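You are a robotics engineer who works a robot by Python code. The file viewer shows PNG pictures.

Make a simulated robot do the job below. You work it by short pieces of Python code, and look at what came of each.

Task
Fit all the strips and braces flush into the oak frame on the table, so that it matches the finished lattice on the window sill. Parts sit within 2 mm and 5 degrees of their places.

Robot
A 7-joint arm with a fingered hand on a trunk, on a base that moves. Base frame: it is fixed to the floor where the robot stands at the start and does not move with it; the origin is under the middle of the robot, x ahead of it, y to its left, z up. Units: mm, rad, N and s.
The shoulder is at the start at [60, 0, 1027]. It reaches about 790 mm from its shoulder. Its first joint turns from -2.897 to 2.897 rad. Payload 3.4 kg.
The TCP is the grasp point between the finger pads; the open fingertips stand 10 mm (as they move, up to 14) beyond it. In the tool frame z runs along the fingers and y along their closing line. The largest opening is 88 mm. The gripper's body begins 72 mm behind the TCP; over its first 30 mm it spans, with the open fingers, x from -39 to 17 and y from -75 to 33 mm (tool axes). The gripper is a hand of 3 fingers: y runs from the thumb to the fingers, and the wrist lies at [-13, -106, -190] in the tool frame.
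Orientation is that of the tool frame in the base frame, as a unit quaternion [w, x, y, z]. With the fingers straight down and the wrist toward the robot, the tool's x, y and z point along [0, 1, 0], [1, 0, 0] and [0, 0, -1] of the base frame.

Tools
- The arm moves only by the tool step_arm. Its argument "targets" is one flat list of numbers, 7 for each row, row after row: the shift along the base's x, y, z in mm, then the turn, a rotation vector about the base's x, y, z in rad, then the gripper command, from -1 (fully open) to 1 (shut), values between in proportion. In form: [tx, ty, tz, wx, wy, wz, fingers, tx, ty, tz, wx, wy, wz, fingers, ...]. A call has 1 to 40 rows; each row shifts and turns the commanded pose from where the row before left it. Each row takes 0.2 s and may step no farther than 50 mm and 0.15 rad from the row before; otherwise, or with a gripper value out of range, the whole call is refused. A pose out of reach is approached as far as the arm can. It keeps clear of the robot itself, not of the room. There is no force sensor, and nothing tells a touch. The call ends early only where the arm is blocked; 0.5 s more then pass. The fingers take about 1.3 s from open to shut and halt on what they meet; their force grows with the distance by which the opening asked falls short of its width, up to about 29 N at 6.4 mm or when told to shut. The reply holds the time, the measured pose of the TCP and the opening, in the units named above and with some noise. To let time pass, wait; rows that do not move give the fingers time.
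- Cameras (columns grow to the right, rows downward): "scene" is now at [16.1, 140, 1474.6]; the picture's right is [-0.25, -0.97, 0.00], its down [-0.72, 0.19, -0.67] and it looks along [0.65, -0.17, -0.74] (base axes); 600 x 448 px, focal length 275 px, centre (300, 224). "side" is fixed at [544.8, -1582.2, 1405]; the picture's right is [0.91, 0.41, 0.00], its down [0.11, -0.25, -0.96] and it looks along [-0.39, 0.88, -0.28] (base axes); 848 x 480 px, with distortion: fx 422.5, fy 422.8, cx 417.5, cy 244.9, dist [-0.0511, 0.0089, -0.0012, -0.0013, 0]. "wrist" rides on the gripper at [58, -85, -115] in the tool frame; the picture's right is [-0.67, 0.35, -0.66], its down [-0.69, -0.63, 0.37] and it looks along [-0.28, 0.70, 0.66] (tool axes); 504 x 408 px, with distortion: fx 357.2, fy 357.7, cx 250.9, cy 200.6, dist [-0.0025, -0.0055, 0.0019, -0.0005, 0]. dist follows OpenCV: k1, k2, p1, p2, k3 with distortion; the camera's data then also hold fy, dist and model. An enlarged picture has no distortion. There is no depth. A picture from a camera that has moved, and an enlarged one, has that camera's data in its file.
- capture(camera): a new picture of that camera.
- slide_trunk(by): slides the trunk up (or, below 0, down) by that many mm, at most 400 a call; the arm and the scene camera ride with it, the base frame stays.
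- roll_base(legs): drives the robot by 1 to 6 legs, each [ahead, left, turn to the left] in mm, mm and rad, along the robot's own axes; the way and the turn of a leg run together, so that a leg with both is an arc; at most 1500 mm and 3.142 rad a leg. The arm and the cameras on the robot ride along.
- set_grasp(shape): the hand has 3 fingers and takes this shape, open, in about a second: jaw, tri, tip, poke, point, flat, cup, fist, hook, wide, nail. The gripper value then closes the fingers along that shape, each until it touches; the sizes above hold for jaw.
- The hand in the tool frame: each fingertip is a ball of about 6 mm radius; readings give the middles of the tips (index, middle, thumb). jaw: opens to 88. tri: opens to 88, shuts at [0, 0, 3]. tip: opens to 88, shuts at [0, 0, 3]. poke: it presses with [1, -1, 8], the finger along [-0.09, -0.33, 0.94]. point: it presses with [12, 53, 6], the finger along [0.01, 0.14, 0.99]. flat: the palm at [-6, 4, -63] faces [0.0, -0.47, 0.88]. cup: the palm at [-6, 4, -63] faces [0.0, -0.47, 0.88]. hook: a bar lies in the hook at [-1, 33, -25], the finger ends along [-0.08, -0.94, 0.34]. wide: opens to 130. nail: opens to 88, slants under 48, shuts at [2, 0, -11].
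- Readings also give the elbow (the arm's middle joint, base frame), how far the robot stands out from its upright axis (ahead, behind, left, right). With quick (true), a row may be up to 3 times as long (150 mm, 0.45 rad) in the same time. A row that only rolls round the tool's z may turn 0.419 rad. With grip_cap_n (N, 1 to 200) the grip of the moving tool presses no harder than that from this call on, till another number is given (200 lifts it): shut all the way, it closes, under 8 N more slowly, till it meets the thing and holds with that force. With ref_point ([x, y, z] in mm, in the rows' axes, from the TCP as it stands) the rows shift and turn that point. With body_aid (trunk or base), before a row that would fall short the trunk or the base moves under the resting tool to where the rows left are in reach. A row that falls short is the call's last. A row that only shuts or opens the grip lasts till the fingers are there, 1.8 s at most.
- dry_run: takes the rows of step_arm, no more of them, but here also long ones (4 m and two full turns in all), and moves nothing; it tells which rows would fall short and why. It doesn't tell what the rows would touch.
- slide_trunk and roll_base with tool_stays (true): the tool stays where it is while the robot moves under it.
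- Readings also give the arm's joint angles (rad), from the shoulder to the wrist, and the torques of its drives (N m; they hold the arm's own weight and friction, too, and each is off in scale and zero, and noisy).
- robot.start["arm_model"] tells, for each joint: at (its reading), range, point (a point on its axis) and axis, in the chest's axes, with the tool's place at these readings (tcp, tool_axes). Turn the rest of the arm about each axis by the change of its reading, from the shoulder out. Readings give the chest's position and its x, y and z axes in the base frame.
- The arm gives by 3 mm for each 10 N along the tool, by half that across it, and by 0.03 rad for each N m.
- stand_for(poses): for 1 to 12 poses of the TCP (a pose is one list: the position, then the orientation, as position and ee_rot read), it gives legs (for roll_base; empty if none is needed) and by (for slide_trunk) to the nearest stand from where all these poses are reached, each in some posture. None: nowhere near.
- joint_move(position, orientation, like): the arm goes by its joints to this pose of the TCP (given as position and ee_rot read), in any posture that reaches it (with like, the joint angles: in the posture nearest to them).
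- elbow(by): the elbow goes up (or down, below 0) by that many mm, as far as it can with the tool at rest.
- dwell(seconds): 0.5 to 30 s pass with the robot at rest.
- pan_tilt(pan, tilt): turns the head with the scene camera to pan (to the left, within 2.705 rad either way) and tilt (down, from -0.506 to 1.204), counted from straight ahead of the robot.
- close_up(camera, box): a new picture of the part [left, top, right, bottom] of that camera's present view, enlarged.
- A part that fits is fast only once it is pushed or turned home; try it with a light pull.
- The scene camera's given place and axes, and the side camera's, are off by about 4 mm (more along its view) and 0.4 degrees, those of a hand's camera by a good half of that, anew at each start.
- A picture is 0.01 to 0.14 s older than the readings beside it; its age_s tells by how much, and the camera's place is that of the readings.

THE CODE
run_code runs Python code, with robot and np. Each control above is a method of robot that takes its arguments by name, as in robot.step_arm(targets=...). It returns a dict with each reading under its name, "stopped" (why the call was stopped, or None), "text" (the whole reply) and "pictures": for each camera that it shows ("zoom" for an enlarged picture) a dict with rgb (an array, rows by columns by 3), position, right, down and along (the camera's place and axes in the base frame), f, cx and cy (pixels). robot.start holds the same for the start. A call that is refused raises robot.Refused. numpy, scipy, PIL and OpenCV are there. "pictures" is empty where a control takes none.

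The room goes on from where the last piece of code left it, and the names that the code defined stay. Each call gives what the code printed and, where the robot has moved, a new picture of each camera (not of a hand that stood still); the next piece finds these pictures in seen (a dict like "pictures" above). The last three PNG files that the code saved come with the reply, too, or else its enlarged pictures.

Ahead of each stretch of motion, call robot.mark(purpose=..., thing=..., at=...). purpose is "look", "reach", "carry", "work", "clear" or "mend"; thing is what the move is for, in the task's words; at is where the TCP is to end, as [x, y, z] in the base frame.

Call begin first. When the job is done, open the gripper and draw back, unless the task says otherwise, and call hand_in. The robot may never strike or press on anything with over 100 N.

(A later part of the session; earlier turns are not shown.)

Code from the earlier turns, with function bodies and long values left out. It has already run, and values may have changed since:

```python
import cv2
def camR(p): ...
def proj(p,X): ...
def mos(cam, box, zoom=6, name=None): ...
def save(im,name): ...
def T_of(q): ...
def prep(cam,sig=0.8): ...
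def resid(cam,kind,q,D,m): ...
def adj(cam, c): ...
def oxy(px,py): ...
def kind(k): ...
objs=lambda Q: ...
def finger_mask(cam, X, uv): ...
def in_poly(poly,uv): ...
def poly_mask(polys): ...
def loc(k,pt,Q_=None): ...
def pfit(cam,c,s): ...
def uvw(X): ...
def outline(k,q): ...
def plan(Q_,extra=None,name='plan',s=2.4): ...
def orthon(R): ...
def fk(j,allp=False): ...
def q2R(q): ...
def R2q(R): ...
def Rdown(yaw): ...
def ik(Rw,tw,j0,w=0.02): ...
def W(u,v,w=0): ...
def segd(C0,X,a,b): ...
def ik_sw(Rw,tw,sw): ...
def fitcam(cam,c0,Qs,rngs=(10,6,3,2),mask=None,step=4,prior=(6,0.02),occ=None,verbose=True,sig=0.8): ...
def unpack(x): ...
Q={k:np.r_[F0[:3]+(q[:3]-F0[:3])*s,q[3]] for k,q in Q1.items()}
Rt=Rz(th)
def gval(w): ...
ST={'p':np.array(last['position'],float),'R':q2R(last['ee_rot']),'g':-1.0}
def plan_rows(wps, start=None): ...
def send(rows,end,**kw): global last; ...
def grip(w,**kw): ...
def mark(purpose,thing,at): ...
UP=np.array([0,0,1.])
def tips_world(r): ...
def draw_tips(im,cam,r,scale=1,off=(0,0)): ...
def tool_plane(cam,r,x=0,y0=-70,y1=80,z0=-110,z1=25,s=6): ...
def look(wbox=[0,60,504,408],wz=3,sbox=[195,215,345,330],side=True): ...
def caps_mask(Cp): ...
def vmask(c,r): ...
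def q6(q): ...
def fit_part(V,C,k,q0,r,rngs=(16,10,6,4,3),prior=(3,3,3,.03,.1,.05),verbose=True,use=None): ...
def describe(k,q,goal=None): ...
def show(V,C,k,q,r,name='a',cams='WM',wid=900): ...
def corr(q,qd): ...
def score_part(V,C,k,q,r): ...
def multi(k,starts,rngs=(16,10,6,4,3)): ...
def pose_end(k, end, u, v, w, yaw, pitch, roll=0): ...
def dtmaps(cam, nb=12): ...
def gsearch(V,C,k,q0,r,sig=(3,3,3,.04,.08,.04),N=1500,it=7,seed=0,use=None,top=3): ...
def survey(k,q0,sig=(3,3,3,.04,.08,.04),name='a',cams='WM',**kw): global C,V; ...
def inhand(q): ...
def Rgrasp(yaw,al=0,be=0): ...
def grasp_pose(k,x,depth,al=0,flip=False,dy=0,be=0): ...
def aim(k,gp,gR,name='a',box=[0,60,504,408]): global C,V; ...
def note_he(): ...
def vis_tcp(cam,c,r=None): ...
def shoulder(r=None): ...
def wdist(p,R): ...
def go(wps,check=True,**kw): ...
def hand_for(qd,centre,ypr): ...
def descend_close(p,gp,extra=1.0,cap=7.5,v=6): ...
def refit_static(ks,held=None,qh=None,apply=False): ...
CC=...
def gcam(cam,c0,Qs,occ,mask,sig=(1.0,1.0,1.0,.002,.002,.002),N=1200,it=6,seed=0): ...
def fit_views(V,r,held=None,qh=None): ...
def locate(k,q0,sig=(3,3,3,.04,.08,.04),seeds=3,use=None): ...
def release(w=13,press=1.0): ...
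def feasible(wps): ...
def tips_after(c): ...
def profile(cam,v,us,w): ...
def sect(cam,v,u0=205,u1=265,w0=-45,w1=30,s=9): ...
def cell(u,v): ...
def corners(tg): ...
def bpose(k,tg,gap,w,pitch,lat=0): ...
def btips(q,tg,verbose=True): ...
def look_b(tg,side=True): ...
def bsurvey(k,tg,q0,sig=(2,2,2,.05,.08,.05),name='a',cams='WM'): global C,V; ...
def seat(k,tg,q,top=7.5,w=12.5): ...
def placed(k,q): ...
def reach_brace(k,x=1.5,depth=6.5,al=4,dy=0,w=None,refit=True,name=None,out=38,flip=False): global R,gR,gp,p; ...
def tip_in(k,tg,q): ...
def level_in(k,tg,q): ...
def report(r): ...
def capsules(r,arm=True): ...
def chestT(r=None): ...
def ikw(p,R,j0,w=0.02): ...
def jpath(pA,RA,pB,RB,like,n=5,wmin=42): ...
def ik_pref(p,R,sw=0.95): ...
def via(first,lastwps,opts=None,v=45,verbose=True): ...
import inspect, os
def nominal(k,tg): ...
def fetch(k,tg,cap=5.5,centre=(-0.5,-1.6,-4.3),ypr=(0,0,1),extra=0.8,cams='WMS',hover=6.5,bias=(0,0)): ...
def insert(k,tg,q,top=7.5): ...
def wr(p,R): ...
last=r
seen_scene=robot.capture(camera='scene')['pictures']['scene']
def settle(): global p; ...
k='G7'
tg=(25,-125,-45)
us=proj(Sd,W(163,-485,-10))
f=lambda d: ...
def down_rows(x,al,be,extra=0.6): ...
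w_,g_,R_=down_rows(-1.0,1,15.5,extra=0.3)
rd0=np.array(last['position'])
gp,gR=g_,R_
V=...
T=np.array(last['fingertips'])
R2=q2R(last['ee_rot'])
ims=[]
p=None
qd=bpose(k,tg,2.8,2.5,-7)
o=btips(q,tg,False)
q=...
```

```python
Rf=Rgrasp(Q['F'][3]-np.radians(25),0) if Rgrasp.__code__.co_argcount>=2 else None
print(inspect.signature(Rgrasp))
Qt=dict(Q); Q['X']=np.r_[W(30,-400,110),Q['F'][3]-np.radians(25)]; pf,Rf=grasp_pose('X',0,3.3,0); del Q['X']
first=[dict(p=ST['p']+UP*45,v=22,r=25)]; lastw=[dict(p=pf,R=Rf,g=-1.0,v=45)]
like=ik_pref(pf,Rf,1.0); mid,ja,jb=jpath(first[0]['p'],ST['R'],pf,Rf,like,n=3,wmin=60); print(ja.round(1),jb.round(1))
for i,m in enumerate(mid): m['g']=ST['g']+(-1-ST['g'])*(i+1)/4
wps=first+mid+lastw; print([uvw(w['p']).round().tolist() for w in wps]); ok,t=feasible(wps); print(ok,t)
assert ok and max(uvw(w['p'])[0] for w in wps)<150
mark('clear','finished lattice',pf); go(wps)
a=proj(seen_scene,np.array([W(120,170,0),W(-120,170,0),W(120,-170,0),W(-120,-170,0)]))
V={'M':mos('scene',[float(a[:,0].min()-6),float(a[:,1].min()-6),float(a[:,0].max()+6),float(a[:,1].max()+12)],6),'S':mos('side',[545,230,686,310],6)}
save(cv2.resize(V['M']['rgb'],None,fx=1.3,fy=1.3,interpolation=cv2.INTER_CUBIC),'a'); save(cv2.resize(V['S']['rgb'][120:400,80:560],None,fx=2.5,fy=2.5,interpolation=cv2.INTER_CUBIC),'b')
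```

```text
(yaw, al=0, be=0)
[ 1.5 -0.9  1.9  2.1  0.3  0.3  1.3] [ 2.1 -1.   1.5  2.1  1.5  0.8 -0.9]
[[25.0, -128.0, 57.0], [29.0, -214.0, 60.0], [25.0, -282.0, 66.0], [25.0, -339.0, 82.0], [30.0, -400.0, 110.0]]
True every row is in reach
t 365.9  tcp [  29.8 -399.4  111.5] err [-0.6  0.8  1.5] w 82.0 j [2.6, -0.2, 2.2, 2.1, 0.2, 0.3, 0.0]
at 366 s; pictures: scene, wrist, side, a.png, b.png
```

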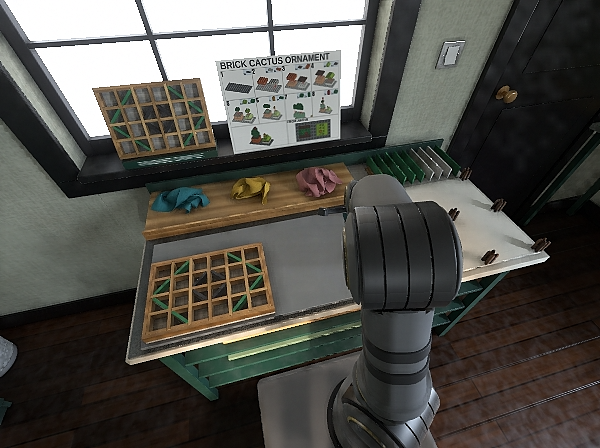

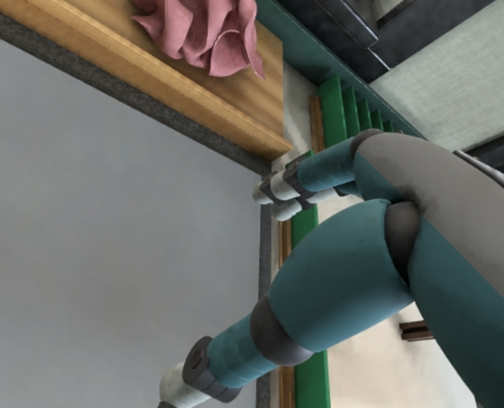

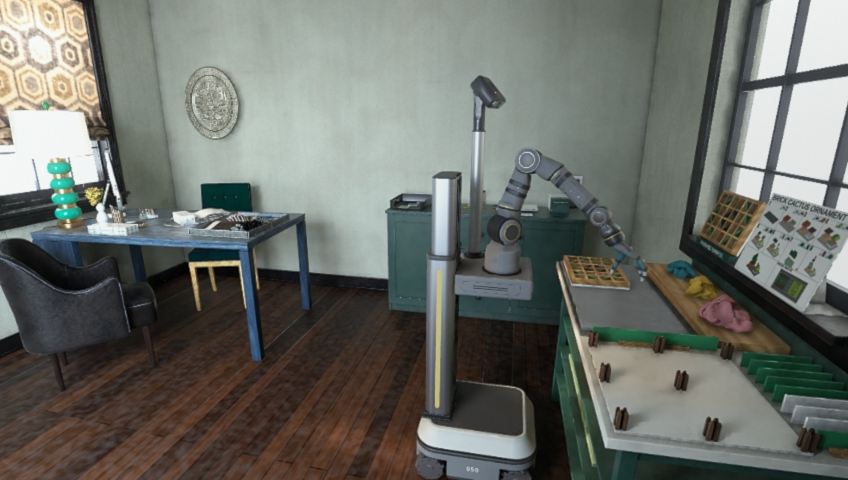

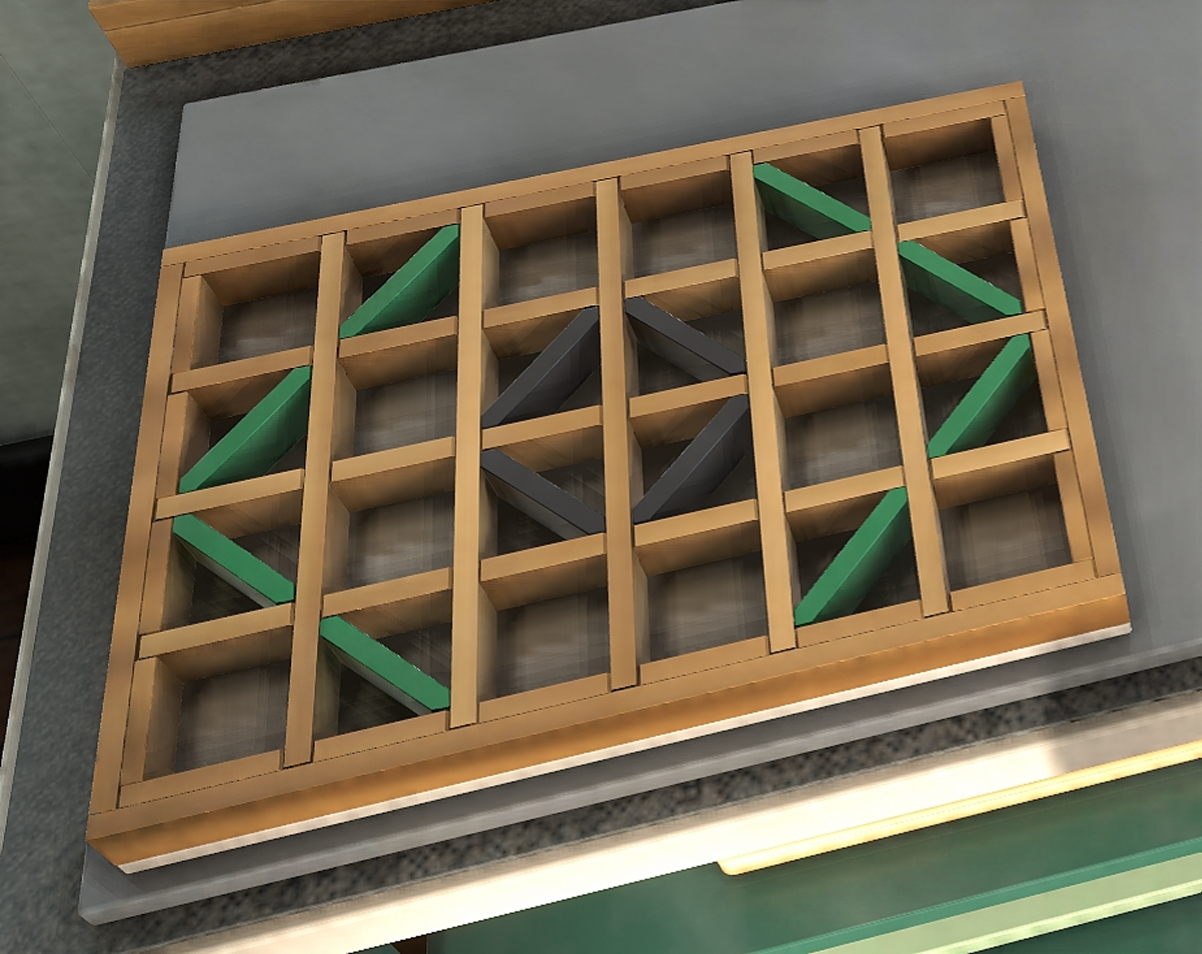

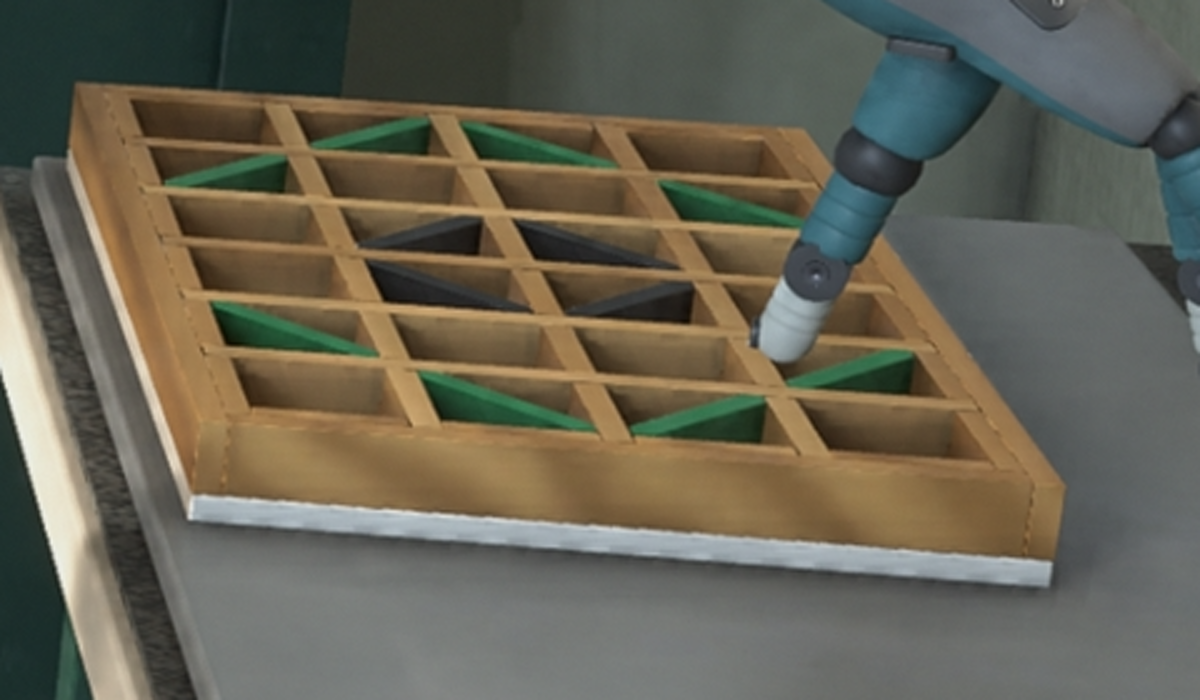

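```python
C=fit_views(V,last)
goal={'L1':(50,0,0),'L2':(0,0,0),'L3':(-50,0,0),'S1':(0,100,-90),'S5':(0,50,-90),'S4':(0,0,-90),'S2':(0,-50,-90),'S3':(0,-100,-90),
'G1':(25,125,45),'G2':(75,75,45),'G3':(-25,125,-45),'G4':(-75,75,-45),'G5':(75,-75,-45),'G6':(-75,-75,45),'G7':(25,-125,-45),'G8':(-25,-125,45),'K1':(-25,25,-45),'K2':(-25,-25,45),'K3':(25,25,45),'K4':(25,-25,-45)}
for kk,g in goal.items():
    qq=fit_part(V,C,kk,Q[kk],last,rngs=(8,5,3),verbose=False); c=uvw(qq[:3])
    print(kk,'du,dv,dw',(c-[g[0],g[1],0]).round(2),'dyaw %.1f roll %.1f pitch %.1f'%(np.degrees(qq[3]-Q['F'][3])-g[2],*np.degrees(qq[4:])))
m=mos('scene',[85,68,225,175],6); save(m['rgb'],'a')
```

```text
L1 du,dv,dw [ 0.58  0.34 -0.54] dyaw -0.1 roll 0.5 pitch 0.2
L2 du,dv,dw [ 0.23  0.38 -0.41] dyaw -0.2 roll 0.3 pitch 0.2
L3 du,dv,dw [ 0.36  0.15 -0.48] dyaw -0.1 roll 0.0 pitch 0.2
S1 du,dv,dw [ 0.02  0.05 -0.07] dyaw -0.0 roll 0.0 pitch 0.0
S5 du,dv,dw [ 0.11 -0.1  -0.14] dyaw -0.0 roll 0.1 pitch 0.1
S4 du,dv,dw [ 0.1   0.16 -0.03] dyaw -0.0 roll 0.1 pitch 0.1
S2 du,dv,dw [ 0.21 -0.25 -0.15] dyaw -0.0 roll 0.5 pitch 0.1
S3 du,dv,dw [-0.06  0.25 -0.07] dyaw 0.0 roll 0.4 pitch 0.1
G1 du,dv,dw [ 0.58 -0.4  -0.1 ] dyaw 0.1 roll -1.3 pitch 0.3
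G2 du,dv,dw [-0.46  0.36 -0.09] dyaw -0.3 roll -1.1 pitch 0.3
G3 du,dv,dw [ 0.44  0.23 -0.05] dyaw 0.6 roll 1.1 pitch -0.3
G4 du,dv,dw [ 0.9   0.33 -0.06] dyaw 1.0 roll 0.9 pitch -0.1
G5 du,dv,dw [-0.03 -0.09 -0.06] dyaw 0.5 roll 0.5 pitch -0.0
G6 du,dv,dw [ 0.29  0.17 -0.18] dyaw -0.5 roll -1.0 pitch 0.6
G7 du,dv,dw [0.59 0.67 0.02] dyaw -0.9 roll 0.5 pitch 0.1
G8 du,dv,dw [ 0.64 -0.58 -0.1 ] dyaw -0.5 roll -0.9 pitch 0.4
K1 du,dv,dw [ 0.14 -0.05 -0.05] dyaw 1.0 roll 1.1 pitch -0.1
K2 du,dv,dw [ 0.52 -0.4  -0.12] dyaw -0.3 roll -0.5 pitch -0.1
K3 du,dv,dw [-0.19  0.06 -0.13] dyaw -0.3 roll -0.6 pitch 0.3
K4 du,dv,dw [ 0.6  -0.53  0.02] dyaw 0.2 roll 0.9 pitch -0.2
at 366 s; pictures: a.png
```

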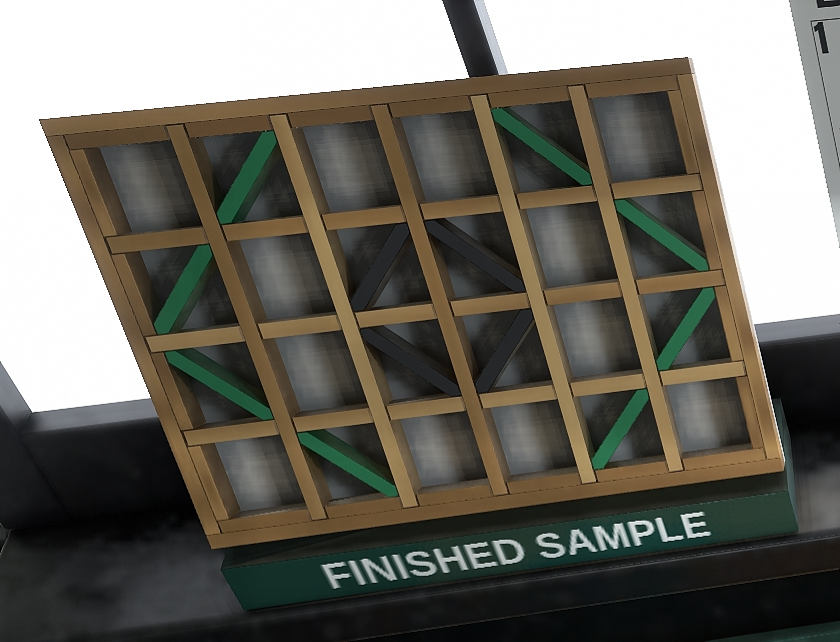

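Request:
hand_in()

```text
Handed in.
```

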